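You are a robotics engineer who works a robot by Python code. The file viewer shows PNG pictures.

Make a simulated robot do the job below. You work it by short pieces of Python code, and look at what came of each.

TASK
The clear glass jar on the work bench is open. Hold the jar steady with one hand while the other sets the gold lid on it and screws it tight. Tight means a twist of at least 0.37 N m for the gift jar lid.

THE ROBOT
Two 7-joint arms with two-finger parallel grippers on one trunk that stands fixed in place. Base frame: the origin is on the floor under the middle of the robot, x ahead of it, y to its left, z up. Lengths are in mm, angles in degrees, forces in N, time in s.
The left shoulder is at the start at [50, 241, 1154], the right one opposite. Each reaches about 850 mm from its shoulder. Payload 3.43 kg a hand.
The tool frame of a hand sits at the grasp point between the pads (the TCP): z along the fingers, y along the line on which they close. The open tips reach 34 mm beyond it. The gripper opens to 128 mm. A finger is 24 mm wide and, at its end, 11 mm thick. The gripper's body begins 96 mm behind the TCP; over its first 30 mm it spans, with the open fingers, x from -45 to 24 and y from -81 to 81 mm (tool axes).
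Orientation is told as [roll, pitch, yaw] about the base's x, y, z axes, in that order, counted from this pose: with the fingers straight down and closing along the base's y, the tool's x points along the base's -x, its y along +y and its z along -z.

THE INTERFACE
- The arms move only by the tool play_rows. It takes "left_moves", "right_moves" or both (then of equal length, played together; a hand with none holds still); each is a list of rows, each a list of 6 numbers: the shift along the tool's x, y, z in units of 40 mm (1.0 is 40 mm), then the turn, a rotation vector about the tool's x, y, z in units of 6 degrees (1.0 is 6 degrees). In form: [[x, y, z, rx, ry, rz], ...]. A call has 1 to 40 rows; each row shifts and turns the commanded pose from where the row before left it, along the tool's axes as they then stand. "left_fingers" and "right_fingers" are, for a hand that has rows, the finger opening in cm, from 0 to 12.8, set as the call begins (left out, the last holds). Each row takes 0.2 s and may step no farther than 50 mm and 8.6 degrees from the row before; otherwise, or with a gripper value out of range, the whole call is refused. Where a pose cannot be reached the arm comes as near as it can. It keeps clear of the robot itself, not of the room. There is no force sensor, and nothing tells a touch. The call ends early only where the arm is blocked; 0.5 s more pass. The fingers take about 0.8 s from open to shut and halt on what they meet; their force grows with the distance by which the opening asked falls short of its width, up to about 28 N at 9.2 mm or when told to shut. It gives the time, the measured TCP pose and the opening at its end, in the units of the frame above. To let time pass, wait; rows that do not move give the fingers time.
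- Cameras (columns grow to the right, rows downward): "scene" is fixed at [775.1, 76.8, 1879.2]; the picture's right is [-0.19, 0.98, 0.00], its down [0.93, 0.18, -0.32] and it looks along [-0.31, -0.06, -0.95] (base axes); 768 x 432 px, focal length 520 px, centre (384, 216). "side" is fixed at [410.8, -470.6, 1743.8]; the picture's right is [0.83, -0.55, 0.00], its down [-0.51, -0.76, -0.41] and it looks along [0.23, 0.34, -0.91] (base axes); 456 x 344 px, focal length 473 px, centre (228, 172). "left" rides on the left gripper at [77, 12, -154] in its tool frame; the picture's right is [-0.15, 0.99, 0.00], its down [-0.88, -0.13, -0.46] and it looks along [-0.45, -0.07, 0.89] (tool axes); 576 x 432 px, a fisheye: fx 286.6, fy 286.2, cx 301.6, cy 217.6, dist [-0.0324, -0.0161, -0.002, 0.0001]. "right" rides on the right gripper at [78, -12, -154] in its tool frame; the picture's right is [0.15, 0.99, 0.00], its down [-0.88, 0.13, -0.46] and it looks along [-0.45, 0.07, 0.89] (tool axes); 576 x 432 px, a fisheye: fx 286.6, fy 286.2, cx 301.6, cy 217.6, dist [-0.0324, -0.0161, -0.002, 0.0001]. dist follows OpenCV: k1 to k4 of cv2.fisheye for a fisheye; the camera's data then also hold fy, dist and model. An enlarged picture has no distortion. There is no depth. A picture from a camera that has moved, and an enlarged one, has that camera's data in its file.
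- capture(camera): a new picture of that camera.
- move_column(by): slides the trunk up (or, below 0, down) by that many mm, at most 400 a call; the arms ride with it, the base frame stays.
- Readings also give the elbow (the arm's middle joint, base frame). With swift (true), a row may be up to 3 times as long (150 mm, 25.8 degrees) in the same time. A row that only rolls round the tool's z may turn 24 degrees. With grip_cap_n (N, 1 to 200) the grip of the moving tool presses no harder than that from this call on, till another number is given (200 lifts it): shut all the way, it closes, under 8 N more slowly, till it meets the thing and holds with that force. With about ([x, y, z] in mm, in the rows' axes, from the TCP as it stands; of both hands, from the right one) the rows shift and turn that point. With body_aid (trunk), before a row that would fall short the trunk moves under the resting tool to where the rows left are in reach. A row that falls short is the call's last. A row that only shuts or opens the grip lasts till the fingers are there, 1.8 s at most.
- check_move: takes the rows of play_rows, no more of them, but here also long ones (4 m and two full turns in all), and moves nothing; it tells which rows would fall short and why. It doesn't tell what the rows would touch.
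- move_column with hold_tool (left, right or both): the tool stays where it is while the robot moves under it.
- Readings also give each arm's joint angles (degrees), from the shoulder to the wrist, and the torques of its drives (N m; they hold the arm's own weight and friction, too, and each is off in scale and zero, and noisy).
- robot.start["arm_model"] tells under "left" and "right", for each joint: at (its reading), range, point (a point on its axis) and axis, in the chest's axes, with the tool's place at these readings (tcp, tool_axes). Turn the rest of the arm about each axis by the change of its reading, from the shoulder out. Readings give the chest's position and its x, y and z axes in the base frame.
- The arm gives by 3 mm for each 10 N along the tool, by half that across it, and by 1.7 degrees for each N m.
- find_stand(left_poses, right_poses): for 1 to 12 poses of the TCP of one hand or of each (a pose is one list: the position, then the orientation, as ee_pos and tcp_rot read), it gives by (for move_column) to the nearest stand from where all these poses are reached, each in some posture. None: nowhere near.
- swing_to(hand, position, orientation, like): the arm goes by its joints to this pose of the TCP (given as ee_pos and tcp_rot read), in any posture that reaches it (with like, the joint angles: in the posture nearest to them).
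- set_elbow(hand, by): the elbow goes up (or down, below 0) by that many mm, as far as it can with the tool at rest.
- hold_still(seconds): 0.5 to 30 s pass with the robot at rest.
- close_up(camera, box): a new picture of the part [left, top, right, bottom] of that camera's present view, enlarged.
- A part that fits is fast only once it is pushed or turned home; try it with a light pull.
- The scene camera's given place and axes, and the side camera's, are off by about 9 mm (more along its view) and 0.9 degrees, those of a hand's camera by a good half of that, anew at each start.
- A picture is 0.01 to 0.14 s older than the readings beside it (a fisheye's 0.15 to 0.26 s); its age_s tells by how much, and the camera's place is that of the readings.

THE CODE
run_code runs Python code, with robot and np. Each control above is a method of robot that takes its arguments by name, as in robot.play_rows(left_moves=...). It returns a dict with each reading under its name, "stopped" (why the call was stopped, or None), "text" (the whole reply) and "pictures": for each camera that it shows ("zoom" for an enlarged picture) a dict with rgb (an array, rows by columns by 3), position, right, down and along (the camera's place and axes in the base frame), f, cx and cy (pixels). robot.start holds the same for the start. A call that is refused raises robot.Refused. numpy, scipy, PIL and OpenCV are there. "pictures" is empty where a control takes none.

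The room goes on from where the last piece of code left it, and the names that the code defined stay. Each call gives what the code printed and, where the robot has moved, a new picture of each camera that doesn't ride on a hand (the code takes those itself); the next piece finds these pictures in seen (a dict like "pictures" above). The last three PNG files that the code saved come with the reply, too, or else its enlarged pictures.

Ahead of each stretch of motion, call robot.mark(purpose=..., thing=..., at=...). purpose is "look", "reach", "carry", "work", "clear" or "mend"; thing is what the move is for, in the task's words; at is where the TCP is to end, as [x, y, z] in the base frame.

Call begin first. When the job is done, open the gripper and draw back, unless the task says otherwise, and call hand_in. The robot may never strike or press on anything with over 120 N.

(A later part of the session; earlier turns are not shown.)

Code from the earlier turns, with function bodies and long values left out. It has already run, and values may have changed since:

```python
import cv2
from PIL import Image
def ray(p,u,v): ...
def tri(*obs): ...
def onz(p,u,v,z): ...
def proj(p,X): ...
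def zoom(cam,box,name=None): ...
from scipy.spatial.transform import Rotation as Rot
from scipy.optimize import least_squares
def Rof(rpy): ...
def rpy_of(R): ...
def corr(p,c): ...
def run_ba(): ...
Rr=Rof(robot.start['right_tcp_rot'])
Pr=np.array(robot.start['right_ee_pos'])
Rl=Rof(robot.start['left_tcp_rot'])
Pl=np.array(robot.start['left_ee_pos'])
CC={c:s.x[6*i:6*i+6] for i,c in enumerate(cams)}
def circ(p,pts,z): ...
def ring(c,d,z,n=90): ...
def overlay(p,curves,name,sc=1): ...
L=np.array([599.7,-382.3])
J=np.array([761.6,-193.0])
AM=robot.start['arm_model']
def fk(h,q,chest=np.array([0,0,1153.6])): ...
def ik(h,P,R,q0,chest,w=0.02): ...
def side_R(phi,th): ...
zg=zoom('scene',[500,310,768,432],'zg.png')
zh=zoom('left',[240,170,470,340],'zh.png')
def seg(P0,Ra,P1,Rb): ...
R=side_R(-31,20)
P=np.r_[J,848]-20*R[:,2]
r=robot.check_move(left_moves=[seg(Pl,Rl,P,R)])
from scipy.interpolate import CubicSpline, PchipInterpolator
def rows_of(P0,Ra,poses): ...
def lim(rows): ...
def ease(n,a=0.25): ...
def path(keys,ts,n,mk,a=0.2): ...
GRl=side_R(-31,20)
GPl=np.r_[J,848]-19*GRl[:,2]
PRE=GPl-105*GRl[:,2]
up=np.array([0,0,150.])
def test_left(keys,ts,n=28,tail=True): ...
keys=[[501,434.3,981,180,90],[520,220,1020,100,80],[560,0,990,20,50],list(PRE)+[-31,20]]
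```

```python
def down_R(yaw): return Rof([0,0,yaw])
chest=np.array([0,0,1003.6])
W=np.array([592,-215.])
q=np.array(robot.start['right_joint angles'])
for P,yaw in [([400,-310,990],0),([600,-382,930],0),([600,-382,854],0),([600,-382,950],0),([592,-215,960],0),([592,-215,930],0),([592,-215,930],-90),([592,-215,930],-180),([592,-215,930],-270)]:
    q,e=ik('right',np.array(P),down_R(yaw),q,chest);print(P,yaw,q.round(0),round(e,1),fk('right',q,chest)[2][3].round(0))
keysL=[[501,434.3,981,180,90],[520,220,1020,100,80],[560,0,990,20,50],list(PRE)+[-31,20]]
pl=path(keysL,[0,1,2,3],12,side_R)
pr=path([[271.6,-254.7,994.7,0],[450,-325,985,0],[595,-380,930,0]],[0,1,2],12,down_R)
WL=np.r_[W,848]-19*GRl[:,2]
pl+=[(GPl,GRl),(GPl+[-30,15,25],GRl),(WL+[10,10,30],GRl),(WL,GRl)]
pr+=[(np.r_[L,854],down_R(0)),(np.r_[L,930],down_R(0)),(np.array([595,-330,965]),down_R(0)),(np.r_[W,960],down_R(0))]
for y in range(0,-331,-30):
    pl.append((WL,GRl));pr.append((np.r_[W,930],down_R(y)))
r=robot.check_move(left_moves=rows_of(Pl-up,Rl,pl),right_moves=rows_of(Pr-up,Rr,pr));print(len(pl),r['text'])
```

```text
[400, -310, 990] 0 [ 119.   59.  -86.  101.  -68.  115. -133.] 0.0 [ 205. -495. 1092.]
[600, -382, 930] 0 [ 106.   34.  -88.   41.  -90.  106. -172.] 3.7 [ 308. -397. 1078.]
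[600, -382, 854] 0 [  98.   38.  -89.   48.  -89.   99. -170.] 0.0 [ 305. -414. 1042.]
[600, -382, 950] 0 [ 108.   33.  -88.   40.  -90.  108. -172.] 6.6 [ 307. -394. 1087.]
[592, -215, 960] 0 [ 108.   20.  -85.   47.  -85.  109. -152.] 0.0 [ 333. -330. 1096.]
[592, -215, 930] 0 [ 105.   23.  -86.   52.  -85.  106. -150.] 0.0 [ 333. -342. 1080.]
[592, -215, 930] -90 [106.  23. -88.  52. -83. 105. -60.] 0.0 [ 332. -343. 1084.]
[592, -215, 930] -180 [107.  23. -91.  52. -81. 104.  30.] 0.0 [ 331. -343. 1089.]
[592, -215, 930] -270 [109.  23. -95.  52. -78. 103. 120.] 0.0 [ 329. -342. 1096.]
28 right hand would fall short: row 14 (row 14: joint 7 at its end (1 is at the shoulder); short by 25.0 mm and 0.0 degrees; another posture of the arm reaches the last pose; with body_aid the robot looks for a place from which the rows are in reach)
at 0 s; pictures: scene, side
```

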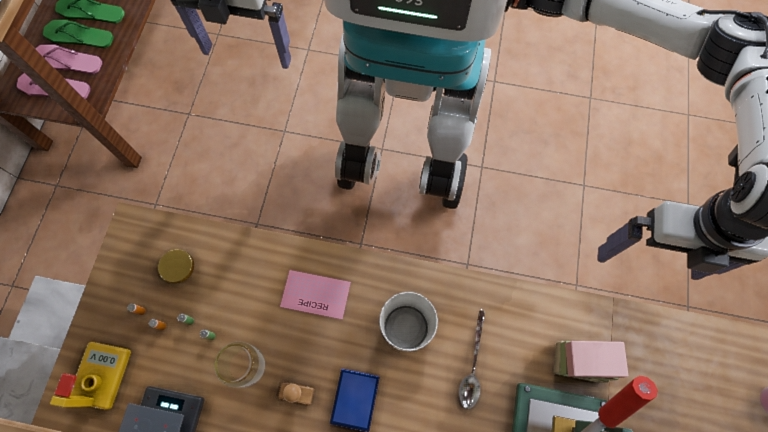

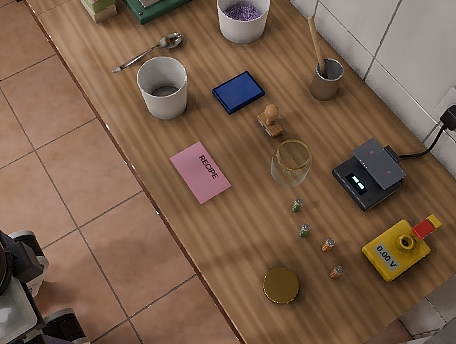

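```python
pl=path(keysL,[0,1,2,3],12,side_R)
keysR=[[271.6,-254.7,994.7,0],[450,-325,980,-10],[598,-381,920,-20]]
pr=path(keysR,[0,1,2],12,down_R)
pl+=[(GPl,GRl),(GPl+[-30,15,25],GRl),(WL+[10,10,30],GRl),(WL,GRl)]
pr+=[(np.r_[L,854],down_R(-20)),(np.r_[L,930],down_R(-20)),(np.array([595,-330,965]),down_R(-10)),(np.r_[W,960],down_R(0))]
for y in range(0,-301,-30):
    pl.append((WL,GRl));pr.append((np.r_[W,930],down_R(y)))
r=robot.check_move(left_moves=rows_of(Pl-up,Rl,pl),right_moves=rows_of(Pr-up,Rr,pr));print(len(pl),r['text'])
def show(r):
    for k in ('stopped','clock','left_ee_pos','left_tcp_rot','left_gripper_width','left_joint angles','left_joint torques','right_ee_pos','right_tcp_rot','right_gripper_width','right_joint angles','right_joint torques','chest position'):
        print(k,r.get(k))
if 'every row' in r['text']:
    robot.mark(purpose='reach',thing='clear glass jar (left hand) and gold lid (right hand)',at=[float(v) for v in GPl])
    r=robot.move_column(by=-150);show(r)
    cur={'left':(np.array(r['left_ee_pos']),Rof(r['left_tcp_rot'])),'right':(np.array(r['right_ee_pos']),Rof(r['right_tcp_rot']))}
    keysL=[list(cur['left'][0])+[180,90],[520,220,1020,108,80],[560,0,990,32,52],list(PRE)+[-31,20]]
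    keysR[0][:3]=list(cur['right'][0])
    pl=path(keysL,[0,1,2,3],32,side_R,a=0.12);pr=path(keysR,[0,1,2],32,down_R)
    rl=rows_of(*cur['left'],pl);rr=rows_of(*cur['right'],pr)
    print(lim(rl),lim(rr),robot.check_move(left_moves=rl+[seg(PRE,GRl,GPl,GRl)],right_moves=rr+[[0,0,1.6,0,0,0]])['text'])
```

```text
27 every row is in reach
stopped None
clock 2.4
left_ee_pos [501.5, 434.2, 980.1]
left_tcp_rot [0.0, 0.0, 0.0]
left_gripper_width 128.2
left_joint angles [121.8, 53.1, -102.0, 65.7, 101.8, -110.1, 12.8]
left_joint torques [12.95, -0.66, 4.51, -0.25, -0.11, 0.18, 0.09]
right_ee_pos [272.9, -254.4, 995.0]
right_tcp_rot [0.1, -0.1, 0.0]
right_gripper_width 128.1
right_joint angles [124.7, 63.1, -77.6, 125.3, -49.3, 113.5, -107.2]
right_joint torques [6.47, -2.85, 3.82, -3.79, -0.05, -0.06, -0.03]
chest position [0.6, -0.2, 1005.5]
(np.float64(24.9), np.float64(8.7)) (np.float64(14.5), np.float64(0.7)) left hand would fall short: row 33 (row 33: the arm would meet the robot's body; short by 5.0 mm and 0.0 degrees; another posture of the arm reaches the last pose; with body_aid the robot looks for a place from which the rows are in reach)
at 2 s; pictures: scene, side
```

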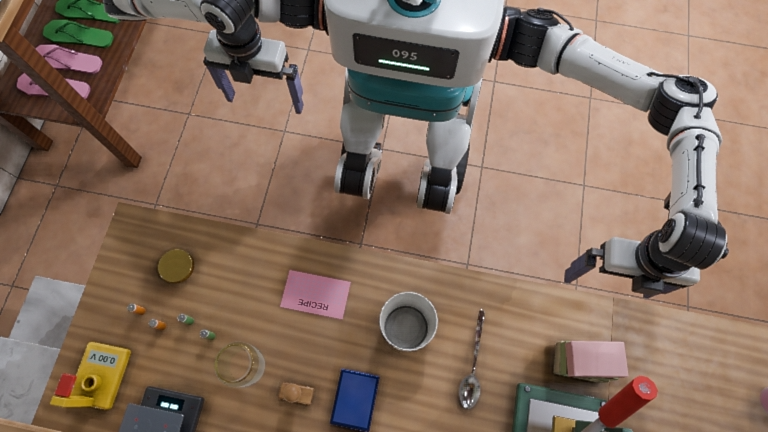

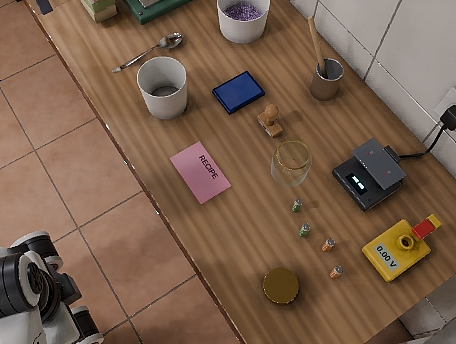

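```python
import re
def margin(phi,th,zc_=848):
    R=side_R(phi,th);C=np.r_[J,zc_];pre=C-124*R[:,2]
    keys=[list(cur['left'][0])+[180,90],[520,220,1020,108,80],[560,0,990,32,52],list(pre)+[phi,th]]
    ps=path(keys,[0,1,2,3],20,side_R,a=0.12)
    offs=[90,60,40,34,30,26,23,20,17,14,11,8,5,2]
    ps+=[(C-o*R[:,2],R) for o in offs]
    t=robot.check_move(left_moves=rows_of(*cur['left'],ps))['text']
    m=re.search(r'row (\d+)',t)
    return ('first short at off %s'%offs[int(m.group(1))-21] if m and int(m.group(1))>20 else t[:60]),t[t.find('('):][:70]
for th in (12,16,20):
    for phi in (-28,-31,-34,-37,-40):
        print(th,phi,margin(phi,th))
```

```text
12 -28 ('first short at off 11', "(row 31: the arm would meet the robot's body; short by 7.0 mm and 0.0 ")
12 -31 ('first short at off 8', "(row 32: the arm would meet the robot's body; short by 6.0 mm and 0.0 ")
12 -34 ('first short at off 8', "(row 32: the arm would meet the robot's body; short by 3.0 mm and 0.0 ")
12 -37 ('first short at off 5', "(row 33: the arm would meet the robot's body; short by 4.0 mm and 0.0 ")
12 -40 ('first short at off 5', "(row 33: the arm would meet the robot's body; short by 3.0 mm and 0.0 ")
16 -28 ('first short at off 14', "(row 30: the arm would meet the robot's body; short by 5.0 mm and 0.0 ")
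16 -31 ('first short at off 11', "(row 31: the arm would meet the robot's body; short by 5.0 mm and 0.0 ")
16 -34 ('first short at off 8', "(row 32: the arm would meet the robot's body; short by 6.0 mm and 0.0 ")
16 -37 ('first short at off 8', "(row 32: the arm would meet the robot's body; short by 6.0 mm and 0.0 ")
16 -40 ('first short at off 8', "(row 32: the arm would meet the robot's body; short by 5.0 mm and 0.0 ")
20 -28 ('first short at off 17', "(row 29: the arm would meet the robot's body; short by 5.0 mm and 0.0 ")
20 -31 ('first short at off 14', "(row 30: the arm would meet the robot's body; short by 4.0 mm and 0.0 ")
20 -34 ('first short at off 11', "(row 31: the arm would meet the robot's body; short by 6.0 mm and 0.0 ")
20 -37 ('first short at off 20', "(row 28: the arm would meet the robot's body; short by 3.0 mm and 0.0 ")
20 -40 ('first short at off 8', "(row 32: the arm would meet the robot's body; short by 6.0 mm and 0.0 ")
at 2 s; pictures: scene, side
```

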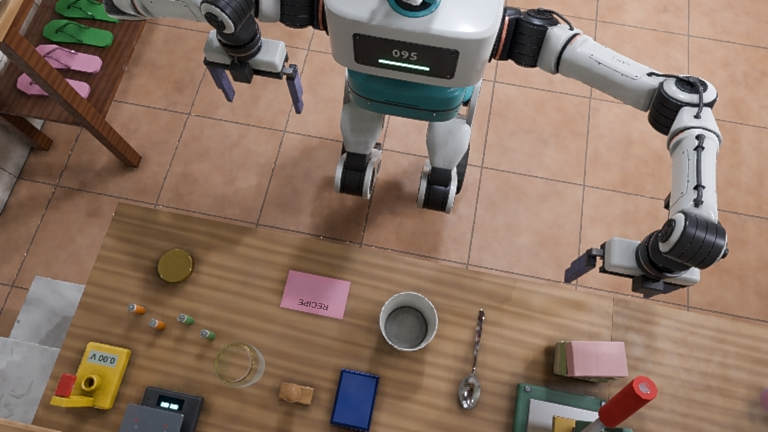

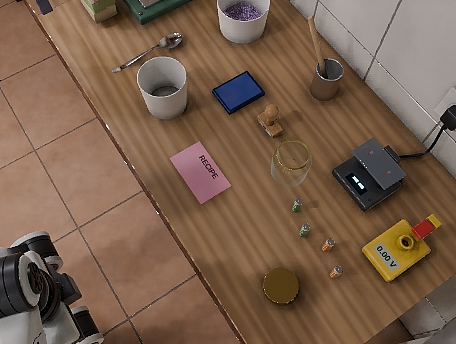

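```python
GRl=side_R(-34,17);GPl=np.r_[J,850]-20*GRl[:,2];PRE=GPl-100*GRl[:,2]
keysL=[list(cur['left'][0])+[180,90],[520,220,1015,108,80],[560,10,985,34,52],list(PRE)+[-34,17]]
pl=path(keysL,[0,1,2,3],34,side_R,a=0.12);pr=path(keysR,[0,1,2],34,down_R)
rl=rows_of(*cur['left'],pl);rr=rows_of(*cur['right'],pr)
t=robot.check_move(left_moves=rl+[seg(PRE,GRl,GPl,GRl)],right_moves=rr+[[0,0,1.6,0,0,0]])['text'];print(lim(rl),lim(rr),t)
def go(pl=None,pr=None,lf=None,rf=None,**kw):
    a=dict(kw)
    if pl is not None: a['left_moves']=rows_of(*cur['left'],pl)
    if pr is not None: a['right_moves']=rows_of(*cur['right'],pr)
    if lf is not None:a['left_fingers']=lf
    if rf is not None:a['right_fingers']=rf
    r=robot.play_rows(**a)
    for h,ps in (('left',pl),('right',pr)):
        if ps is not None:
            cur[h]=(np.array(ps[-1][0],float),ps[-1][1])
            e=np.array(r[h+'_ee_pos'])-cur[h][0];ea=np.degrees(Rot.from_matrix(Rof(r[h+'_tcp_rot'])@cur[h][1].T).as_rotvec())
            print(h,'err',e.round(1),ea.round(2))
    return r
if 'every row' in t and lim(rl)[1]<=8.6:
    r=go(pl,pr,10.4,9.4);show(r);print(r['text'][:200])
    cl=robot.capture(camera='left')['pictures']['left'];cr=robot.capture(camera='right')['pictures']['right']
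    overlay(corr(cl,np.zeros(6)),[ring(J,68.4,892.7),ring(J,80,877),ring(J,80,821)],'o1.png',2)
    overlay(corr(cr,np.zeros(6)),[ring(L,66.5,828.4),ring(L,68,817.5)],'o2.png',2)
```

```text
(np.float64(22.1), np.float64(7.9)) (np.float64(13.6), np.float64(0.7)) every row is in reach
left err [-0.7  0.1 -0.4] [0.06 0.08 0.  ]
right err [-1.2 -0.3 -0.4] [-0.09  0.35  0.3 ]
stopped None
clock 9.7
left_ee_pos [665.8, -128.7, 884.7]
left_tcp_rot [0.0, 72.9, 146.0]
left_gripper_width 103.9
left_joint angles [103.6, 4.1, -118.6, 79.0, 15.0, -31.8, -73.1]
left_joint torques [16.66, 4.92, 5.61, -1.95, -0.68, -0.15, 0.09]
right_ee_pos [596.8, -381.3, 919.6]
right_tcp_rot [-0.2, 0.3, -19.7]
right_gripper_width 94.0
right_joint angles [109.5, 33.4, -101.5, 40.5, -79.0, 102.2, -153.7]
right_joint torques [16.65, -1.64, 3.89, -0.83, -0.06, -0.02, 0.02]
chest position [0.6, 0.3, 1003.5]
clock: 9.7
left_ee_pos: [665.8, -128.7, 884.7]
left_tcp_rot: [0.0, 72.9, 146.0]
left_gripper_width: 103.9
left_joint angles: [103.6, 4.1, -118.6, 79.0, 15.0, -31.8, -73.1]
left_joint torques: [16.66,
at 10 s; pictures: scene, side, o1.png, o2.png
```

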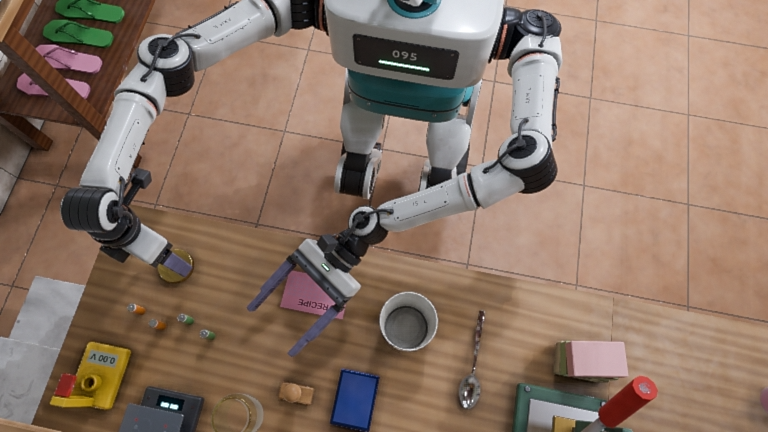

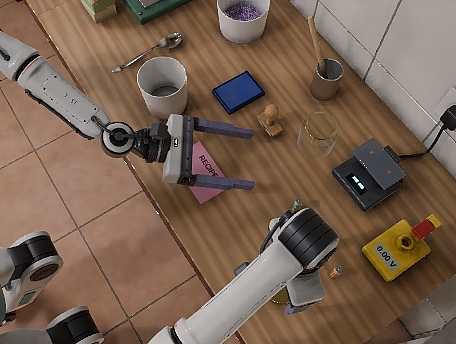

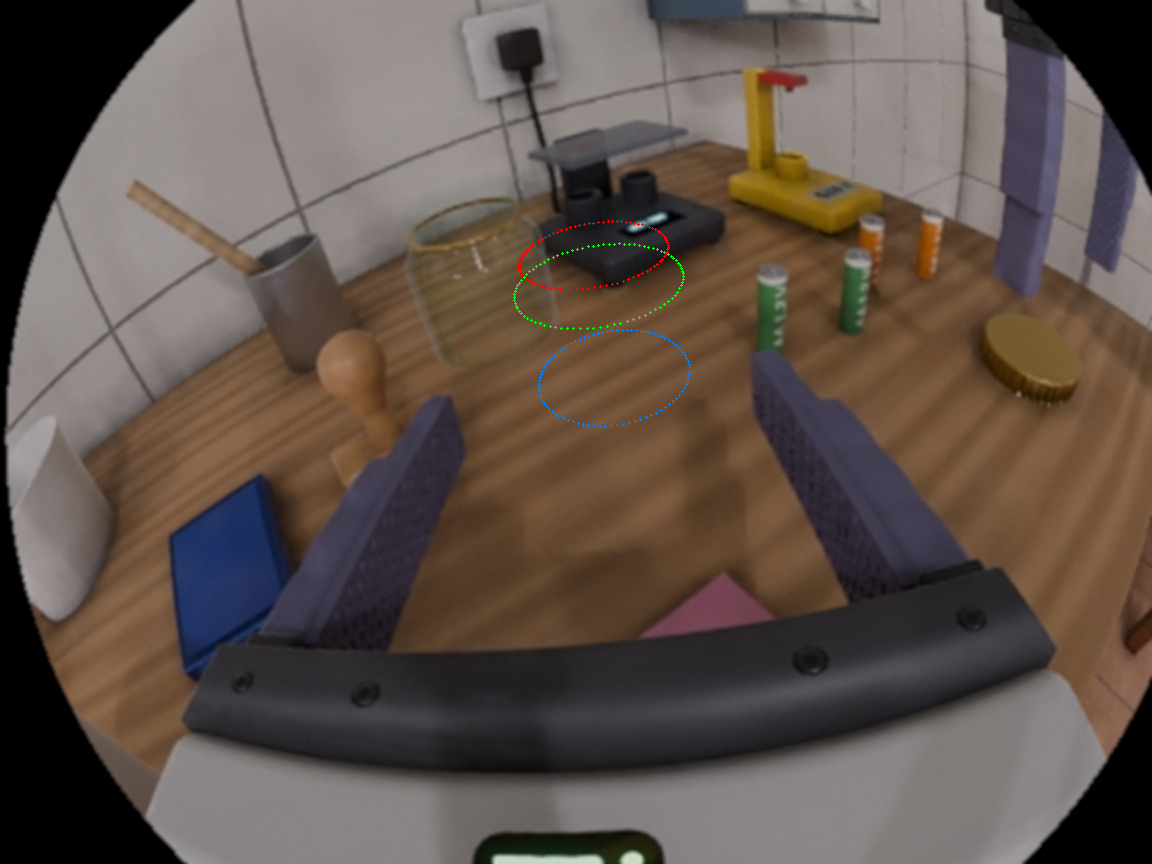

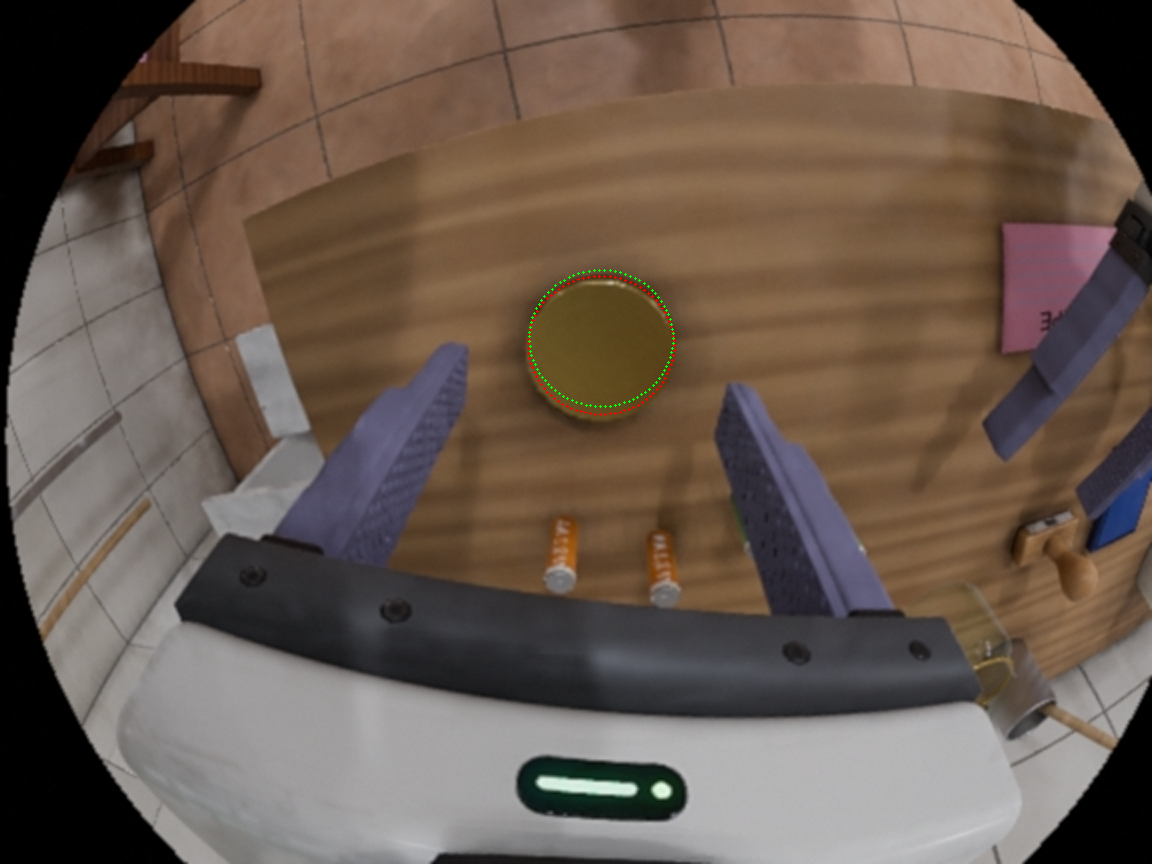

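```python
zs2=zoom('scene',[190,372,310,432],'a.png')
zd2=zoom('side',[285,100,355,165]);Image.fromarray(zd2['rgb']).resize((912,688),Image.LANCZOS).save('b.png')
zl2=zoom('left',[185,80,295,200],'c.png')
```

```text
at 10 s; pictures: a.png, b.png, c.png
```

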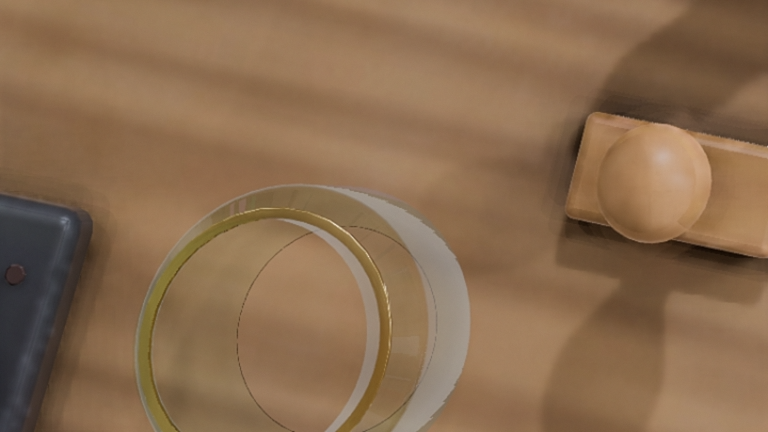

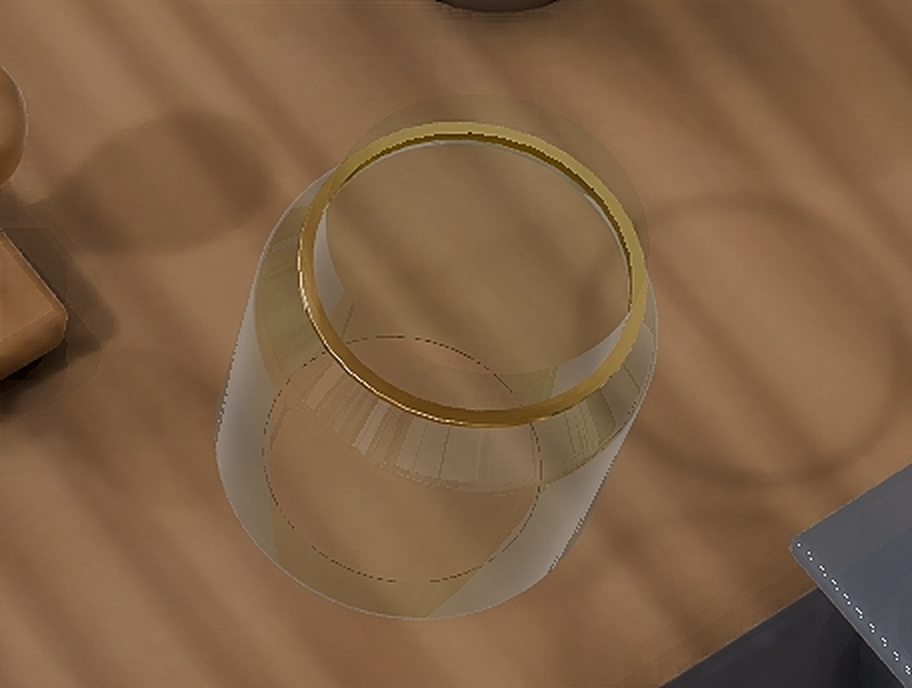

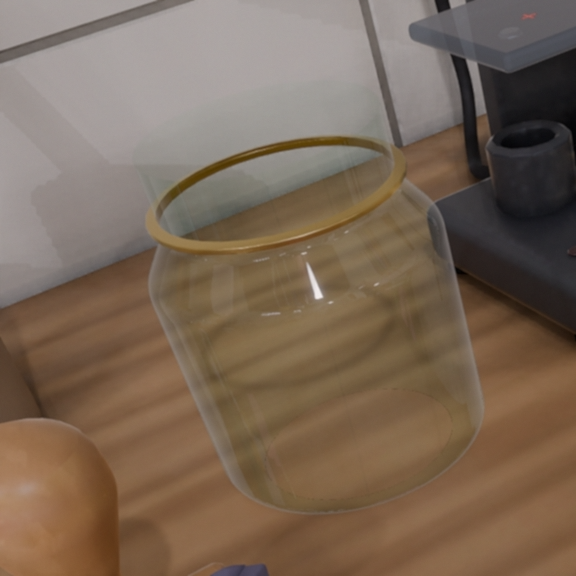

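```python
print(circ(corr(zd2,CC['d']),[(a/2,b/2) for a,b in [(298,265),(465,122),(648,285),(490,428),(365,385),(600,175)]],892.7))
print(circ(corr(zs2,CC['s']),[(139,355),(275,208),(392,330),(185,250),(360,245)],892.7))
print('ring', tri((corr(zd2,CC['d']),473/2,275/2),(zl2,276,194)))
g=zl2['rgb'].astype(float);d=g[...,1]-g[...,0]
d=cv2.GaussianBlur(d,(0,0),2)
Image.fromarray(np.clip((d+12)*14,0,255).astype(np.uint8)).resize((1152,1152)).save('a.png')
J2=np.array([849.,-178.])
zs3=zoom('scene',[110,330,330,432],'b.png')
zd3=zoom('side',[250,50,420,220]);Image.fromarray(zd3['rgb']).resize((912,688),Image.LANCZOS).save('c.png')
```

```text
(array([ 850.1, -172. ]), np.float64(68.5), array([ 0. , -0.1, -0.4,  0.2, -0.1,  0.4]))
(array([ 850. , -171.6]), np.float64(68.1), array([ 0.1,  0.2, -0. , -0.3, -0.1]))
ring (array([ 851. , -170.3,  893.4]), [2.6, 2.6])
at 10 s; pictures: a.png, b.png, c.png
```

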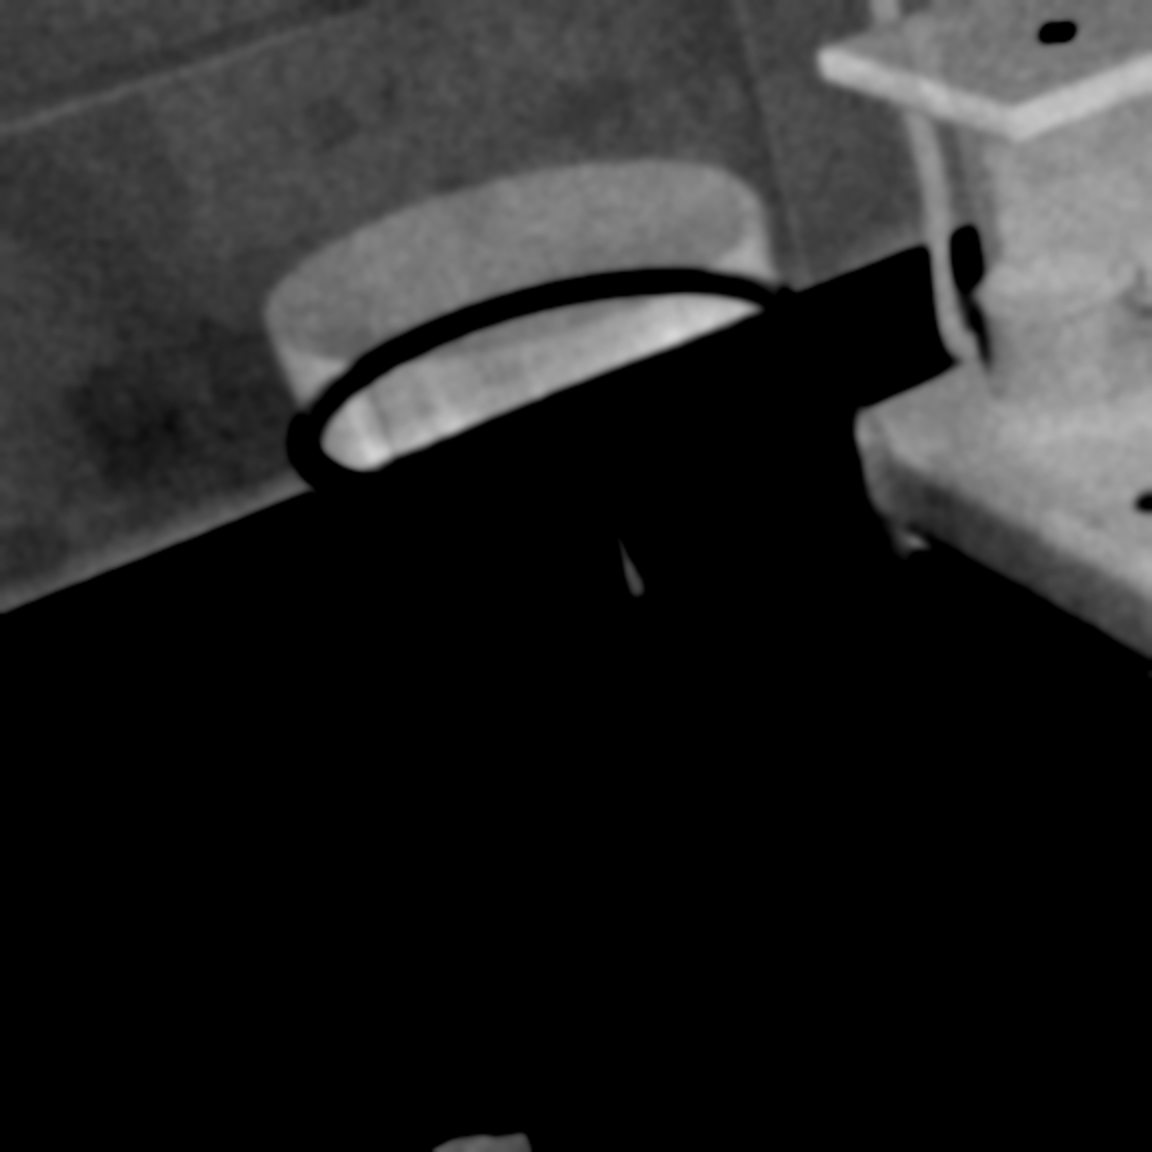

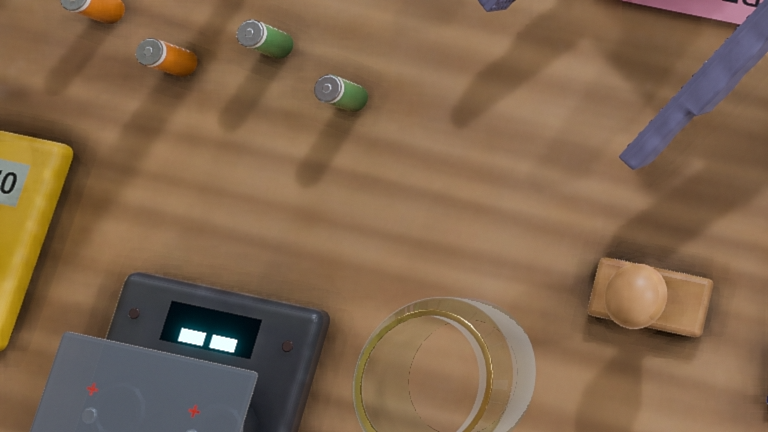

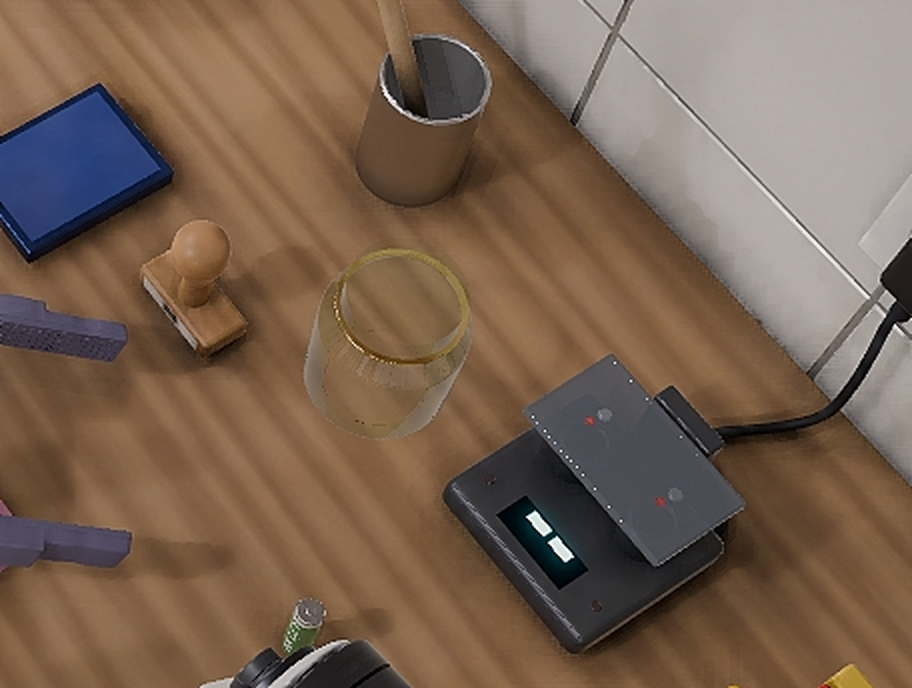

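```python
J2=np.array([850.2,-171.7])
def curve_dist(p,c,pts):
    uv=proj(p,c);return np.array([np.min(np.linalg.norm(uv-q,axis=1)) for q in np.array(pts,float)])
ringpts=[(147,224),(160,243),(215,253),(300,240),(370,207),(406,168),(390,143),(330,135),(250,150),(180,183)]
sol=least_squares(lambda x:curve_dist(zl2,ring(x[:2],68.4,x[2],2000),ringpts),[851,-168,893],diff_step=1e-4);print('ring in left cam',sol.x.round(1),sol.fun.round(1))
cj=sol.x
neck=[(133,158),(150,133),(200,105),(260,86),(325,79),(365,85),(380,100)]
s2=least_squares(lambda x:curve_dist(zl2,ring(cj[:2],x[0],x[1],2000),neck),[63,907],diff_step=1e-4);print('neck',s2.x.round(1),s2.fun.round(1),'above ring',s2.x[1]-cj[2])
# neighbours
s3=corr(zs3,CC['s']);d3=corr(zd3,CC['d'])
print('charger base corner',tri((s3,326,312),(d3,447/2,490/2)),'plate corner',tri((s3,257,373),(d3,522/2,413/2)))
print('stamp corners',onz(s3,602,258,835).round(0),onz(s3,589,316,835).round(0))
BAT=[onz(s3,u,v,862)[:2] for u,v in[(328,88),(251,34),(150,52),(73,2)]];print(np.round(BAT))
def gpts(P,R,op):
    pts=[]
    for sy in(-1,1):
        for z in np.arange(-96,35,10):
            th=11 if z>0 else 18
            for x in(-12,12):
                for y in(op/2,op/2+th): pts.append([x,sy*y,z])
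    for z in(-96,-126,-160):
        for y in np.arange(-81,82,18):
            for x in(-24,24): pts.append([x,y,z])
    for z in(-96,-150):
        for y in(-25,25): pts.append([-55,y,z])
    for dx in(-20,20):
        for dy in(-32,32):
            for dz in(-20,20): pts.append([77+dx,dy,-154+dz])
    for z in(-180,-236,-280):
        for a in np.arange(0,6.28,.78): pts.append([50*np.cos(a),50*np.sin(a),z])
    return np.array(pts)@R.T+P
OBS={'cup':(630.6,99.8,50,917),'stamp':(790,-81,16,894),'stampbase':(790,-95,22,838),'charger':(850,-290,42,850),'plate':(885,-290,36,895)}
for i,b in enumerate(BAT):OBS['bat%d'%i]=(b[0],b[1],8,863)
def clear(ps,op):
    out={}
    for P,R in ps:
        G=gpts(P,R,op)
        on=G[G[:,0]>480]
        if len(on):out['table']=min(out.get('table',1e9),on[:,2].min()-818)
        for k,(x,y,r_,h) in OBS.items():
            dh=np.maximum(np.hypot(G[:,0]-x,G[:,1]-y)-r_,0);dz=np.maximum(G[:,2]-h,0)
            out[k]=min(out.get(k,1e9),np.hypot(dh,dz).min())
    return {k:round(float(v)) for k,v in out.items()}
from scipy.spatial.distance import cdist
def mutual(pl,pr,ol=104,orr=104): return round(min(cdist(gpts(*a,ol),gpts(*b,orr)).min() for a,b in zip(pl,pr)))
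def fwd_R(az,th): return Rof([0,-(90-th),az])
GRr=fwd_R(5,32);GPr=np.r_[J2,852]-18*GRr[:,2];PREr=GPr-95*GRr[:,2]
HR=side_R(-45,17);HP=np.r_[W,850]-18*HR[:,2];WAIT=HP-210*HR[:,2]
pl=path([list(cur['left'][0])+[-34,17],list(WAIT)+[-45,17]],[0,1],14,side_R)
pr=path([list(cur['right'][0])+[-20,90],[655,-285,950,-8,62],list(PREr)+[5,32]],[0,1,2],14,fwd_R)
WRr=fwd_R(25,32);WPr=np.r_[W,852]-18*WRr[:,2]
pr2=[(PREr+(GPr-PREr)*k/4,GRr) for k in(1,2,3,4)]+path([list(GPr)+[5,32],list(GPr+[-40,-3,28])+[7,32],list(WPr+[40,6,28])+[22,32],list(WPr)+[25,32]],[0,1,3,4],14,fwd_R)
pl2=[pl[-1]]*len(pr2)
print(clear(pl,104),clear(pr+pr2,104),mutual(pl+pl2,pr+pr2),sep='\n')
print(lim(rows_of(*cur['right'],pr+pr2)),robot.check_move(left_moves=rows_of(*cur['left'],pl+pl2),right_moves=rows_of(*cur['right'],pr+pr2))['text'])
```

```text
ring in left cam [ 848.9 -167.8  896.8] [0.6 0.7 0.8 1.3 1.6 0.8 1.1 1.2 0.4 1.3]
neck [ 62.5 912.7] [0.7 1.  0.4 0.7 0.5 0.7 0.6] above ring 15.95699786630712
charger base corner (array([ 832.3, -249.7,  830.1]), [0.8, 0.8]) plate corner (array([ 861.2, -253.6,  894.6]), [0.3, 0.3])
stamp corners [ 776. -111.  835.] [ 806. -110.  835.]
[[ 720. -273.]
 [ 700. -323.]
 [ 720. -373.]
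 [ 703. -423.]]
{'table': 44, 'cup': 40, 'stamp': 51, 'stampbase': 56, 'charger': 177, 'plate': 211, 'bat0': 95, 'bat1': 127, 'bat2': 180, 'bat3': 223}
{'table': 15, 'cup': 160, 'stamp': 9, 'stampbase': 18, 'charger': 10, 'plate': 22, 'bat0': 10, 'bat1': 48, 'bat2': 75, 'bat3': 86}
70
(np.float64(36.0), np.float64(5.5)) every row is in reach
at 10 s; pictures: scene, side
```

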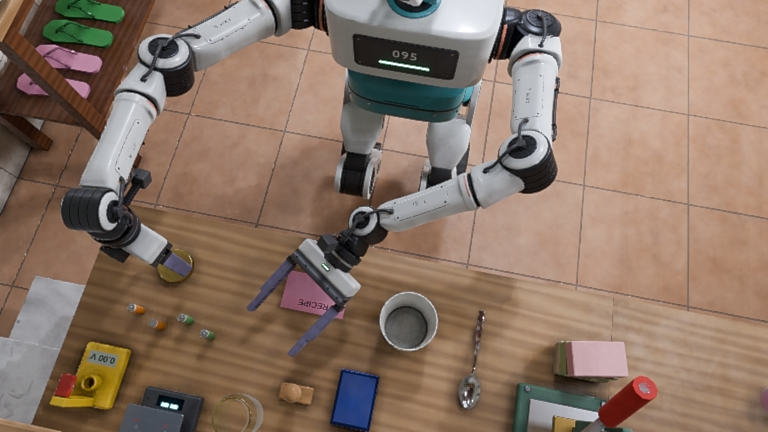

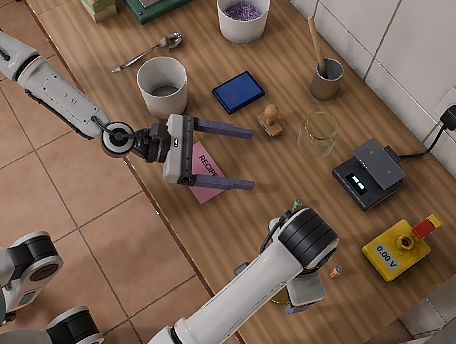

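```python
for az in (3,6,9):
  for th in (32,36):
    R=fwd_R(az,th);G=np.r_[J2,857]-19*R[:,2];pre=G-95*R[:,2]
    ps=path([list(cur['right'][0])+[-20,90],[655,-285,960,-8,64],list(pre)+[az,th]],[0,1,2],14,fwd_R)+[(pre+(G-pre)*k/6,R) for k in range(1,8)]
    c=clear(ps[:-1],100)
    print(az,th,{k:c[k] for k in('table','stamp','stampbase','charger','plate','bat0')},robot.check_move(right_moves=rows_of(*cur['right'],ps))['text'][:100])
```

```text
3 32 {'table': 21, 'stamp': 10, 'stampbase': 24, 'charger': 15, 'plate': 24, 'bat0': 40} every row is in reach
3 36 {'table': 20, 'stamp': 10, 'stampbase': 26, 'charger': 15, 'plate': 24, 'bat0': 48} every row is in reach
6 32 {'table': 21, 'stamp': 13, 'stampbase': 23, 'charger': 14, 'plate': 24, 'bat0': 41} every row is in reach
6 36 {'table': 20, 'stamp': 13, 'stampbase': 25, 'charger': 15, 'plate': 24, 'bat0': 49} every row is in reach
9 32 {'table': 21, 'stamp': 15, 'stampbase': 22, 'charger': 13, 'plate': 25, 'bat0': 43} every row is in reach
9 36 {'table': 20, 'stamp': 15, 'stampbase': 24, 'charger': 14, 'plate': 25, 'bat0': 49} every row is in reach
at 10 s; pictures: scene, side
```

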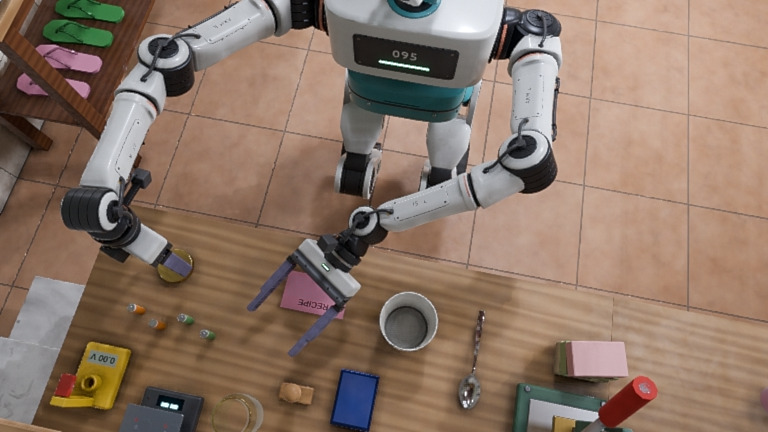

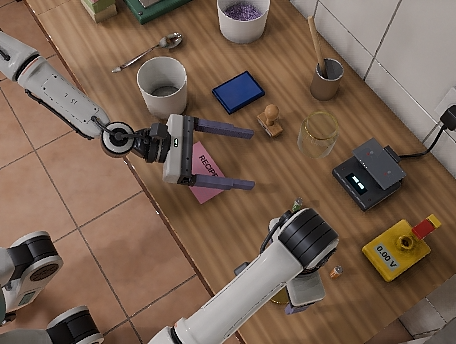

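```python
GRr=fwd_R(9,33);GPr=np.r_[J2,857]-19*GRr[:,2];PREr=GPr-90*GRr[:,2]
pl=path([list(cur['left'][0])+[-34,17],list(WAIT)+[-45,17]],[0,1],11,side_R);pl+=[pl[-1]]*3
pr=path([list(cur['right'][0])+[-20,90],[655,-290,958,-6,64],list(PREr)+[9,33]],[0,1,2],14,fwd_R)
print(clear(pr,100),mutual(pl,pr))
robot.mark(purpose='mend',thing='clear glass jar, found farther back: right hand reaches for it, left hand makes room',at=[float(v) for v in GPr])
r=go(pl,pr,None,10.0);show(r)
cr2=robot.capture(camera='right')['pictures']['right']
overlay(cr2,[ring(J2,68.4,892.7),ring(J2,80,877),ring(J2,80,821),ring(J2,62.5,908.5)],'o1.png',2)
```

```text
{'table': 70, 'cup': 175, 'stamp': 27, 'stampbase': 51, 'charger': 50, 'plate': 60, 'bat0': 45, 'bat1': 54, 'bat2': 77, 'bat3': 89} 107
left err [ 1.   2.5 -0.3] [-0.17  0.03  0.32]
right err [-1.4 -1.1 -0.4] [ 0.01  0.3  -0.22]
stopped None
clock 12.9
left_ee_pos [438.8, -58.3, 916.4]
left_tcp_rot [0.5, 73.1, 135.8]
left_gripper_width 103.9
left_joint angles [114.9, 27.7, -117.4, 135.2, 8.0, -52.7, -69.9]
left_joint torques [11.85, 3.75, 4.9, -0.64, -0.9, -0.23, 0.11]
right_ee_pos [758.5, -187.1, 916.0]
right_tcp_rot [0.1, -56.7, 8.7]
right_gripper_width 100.0
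right_joint angles [101.6, 32.2, -102.1, 72.3, -117.7, 41.5, -131.3]
right_joint torques [16.83, -0.19, 6.79, -1.35, -0.52, -0.62, 0.03]
chest position [0.7, 0.3, 1003.5]
at 13 s; pictures: scene, side, o1.png
```

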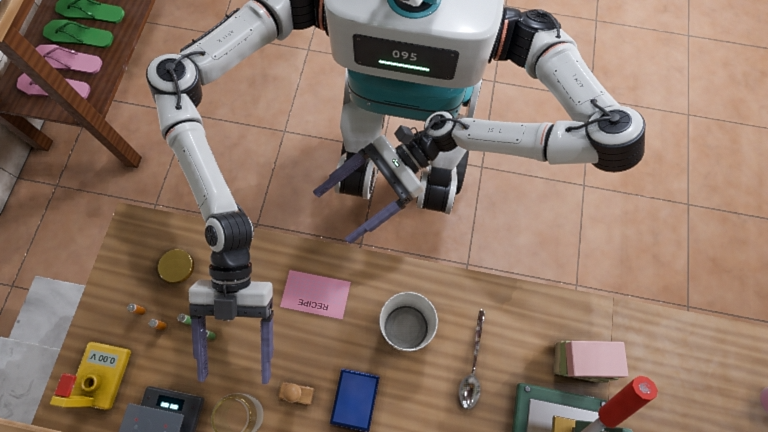

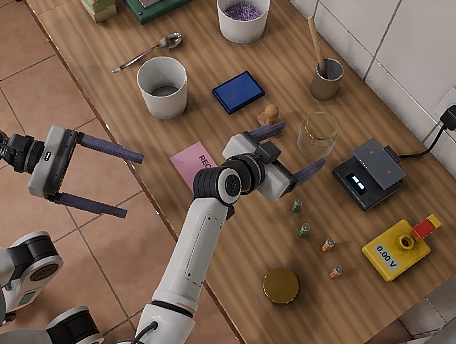

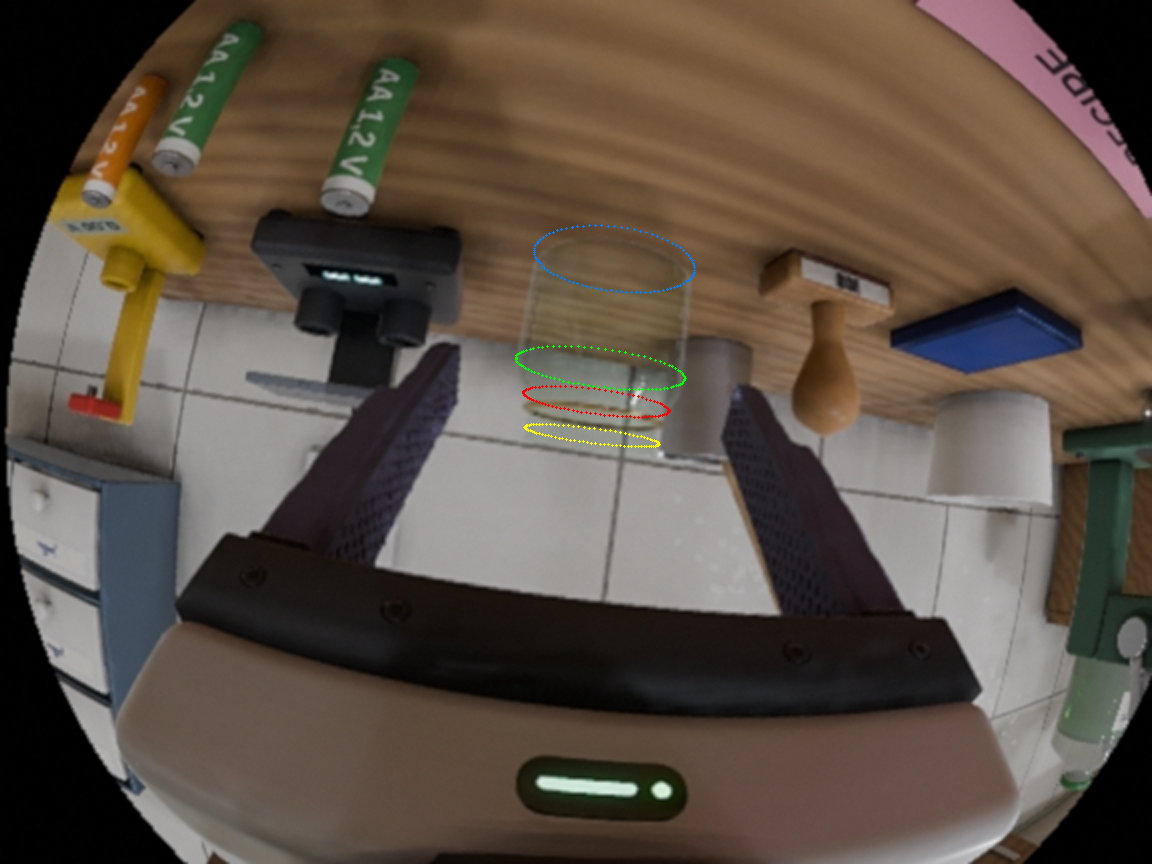

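```python
zr3=zoom('right',[245,100,360,240],'a.png')
zr4=zoom('right',[20,0,220,130],'b.png')
cl2=robot.capture(camera='left')['pictures']['left']
Image.fromarray(cl2['rgb']).resize((1152,864),Image.BICUBIC).save('c.png')
st2=r
```

```text
at 13 s; pictures: a.png, b.png, c.png
```

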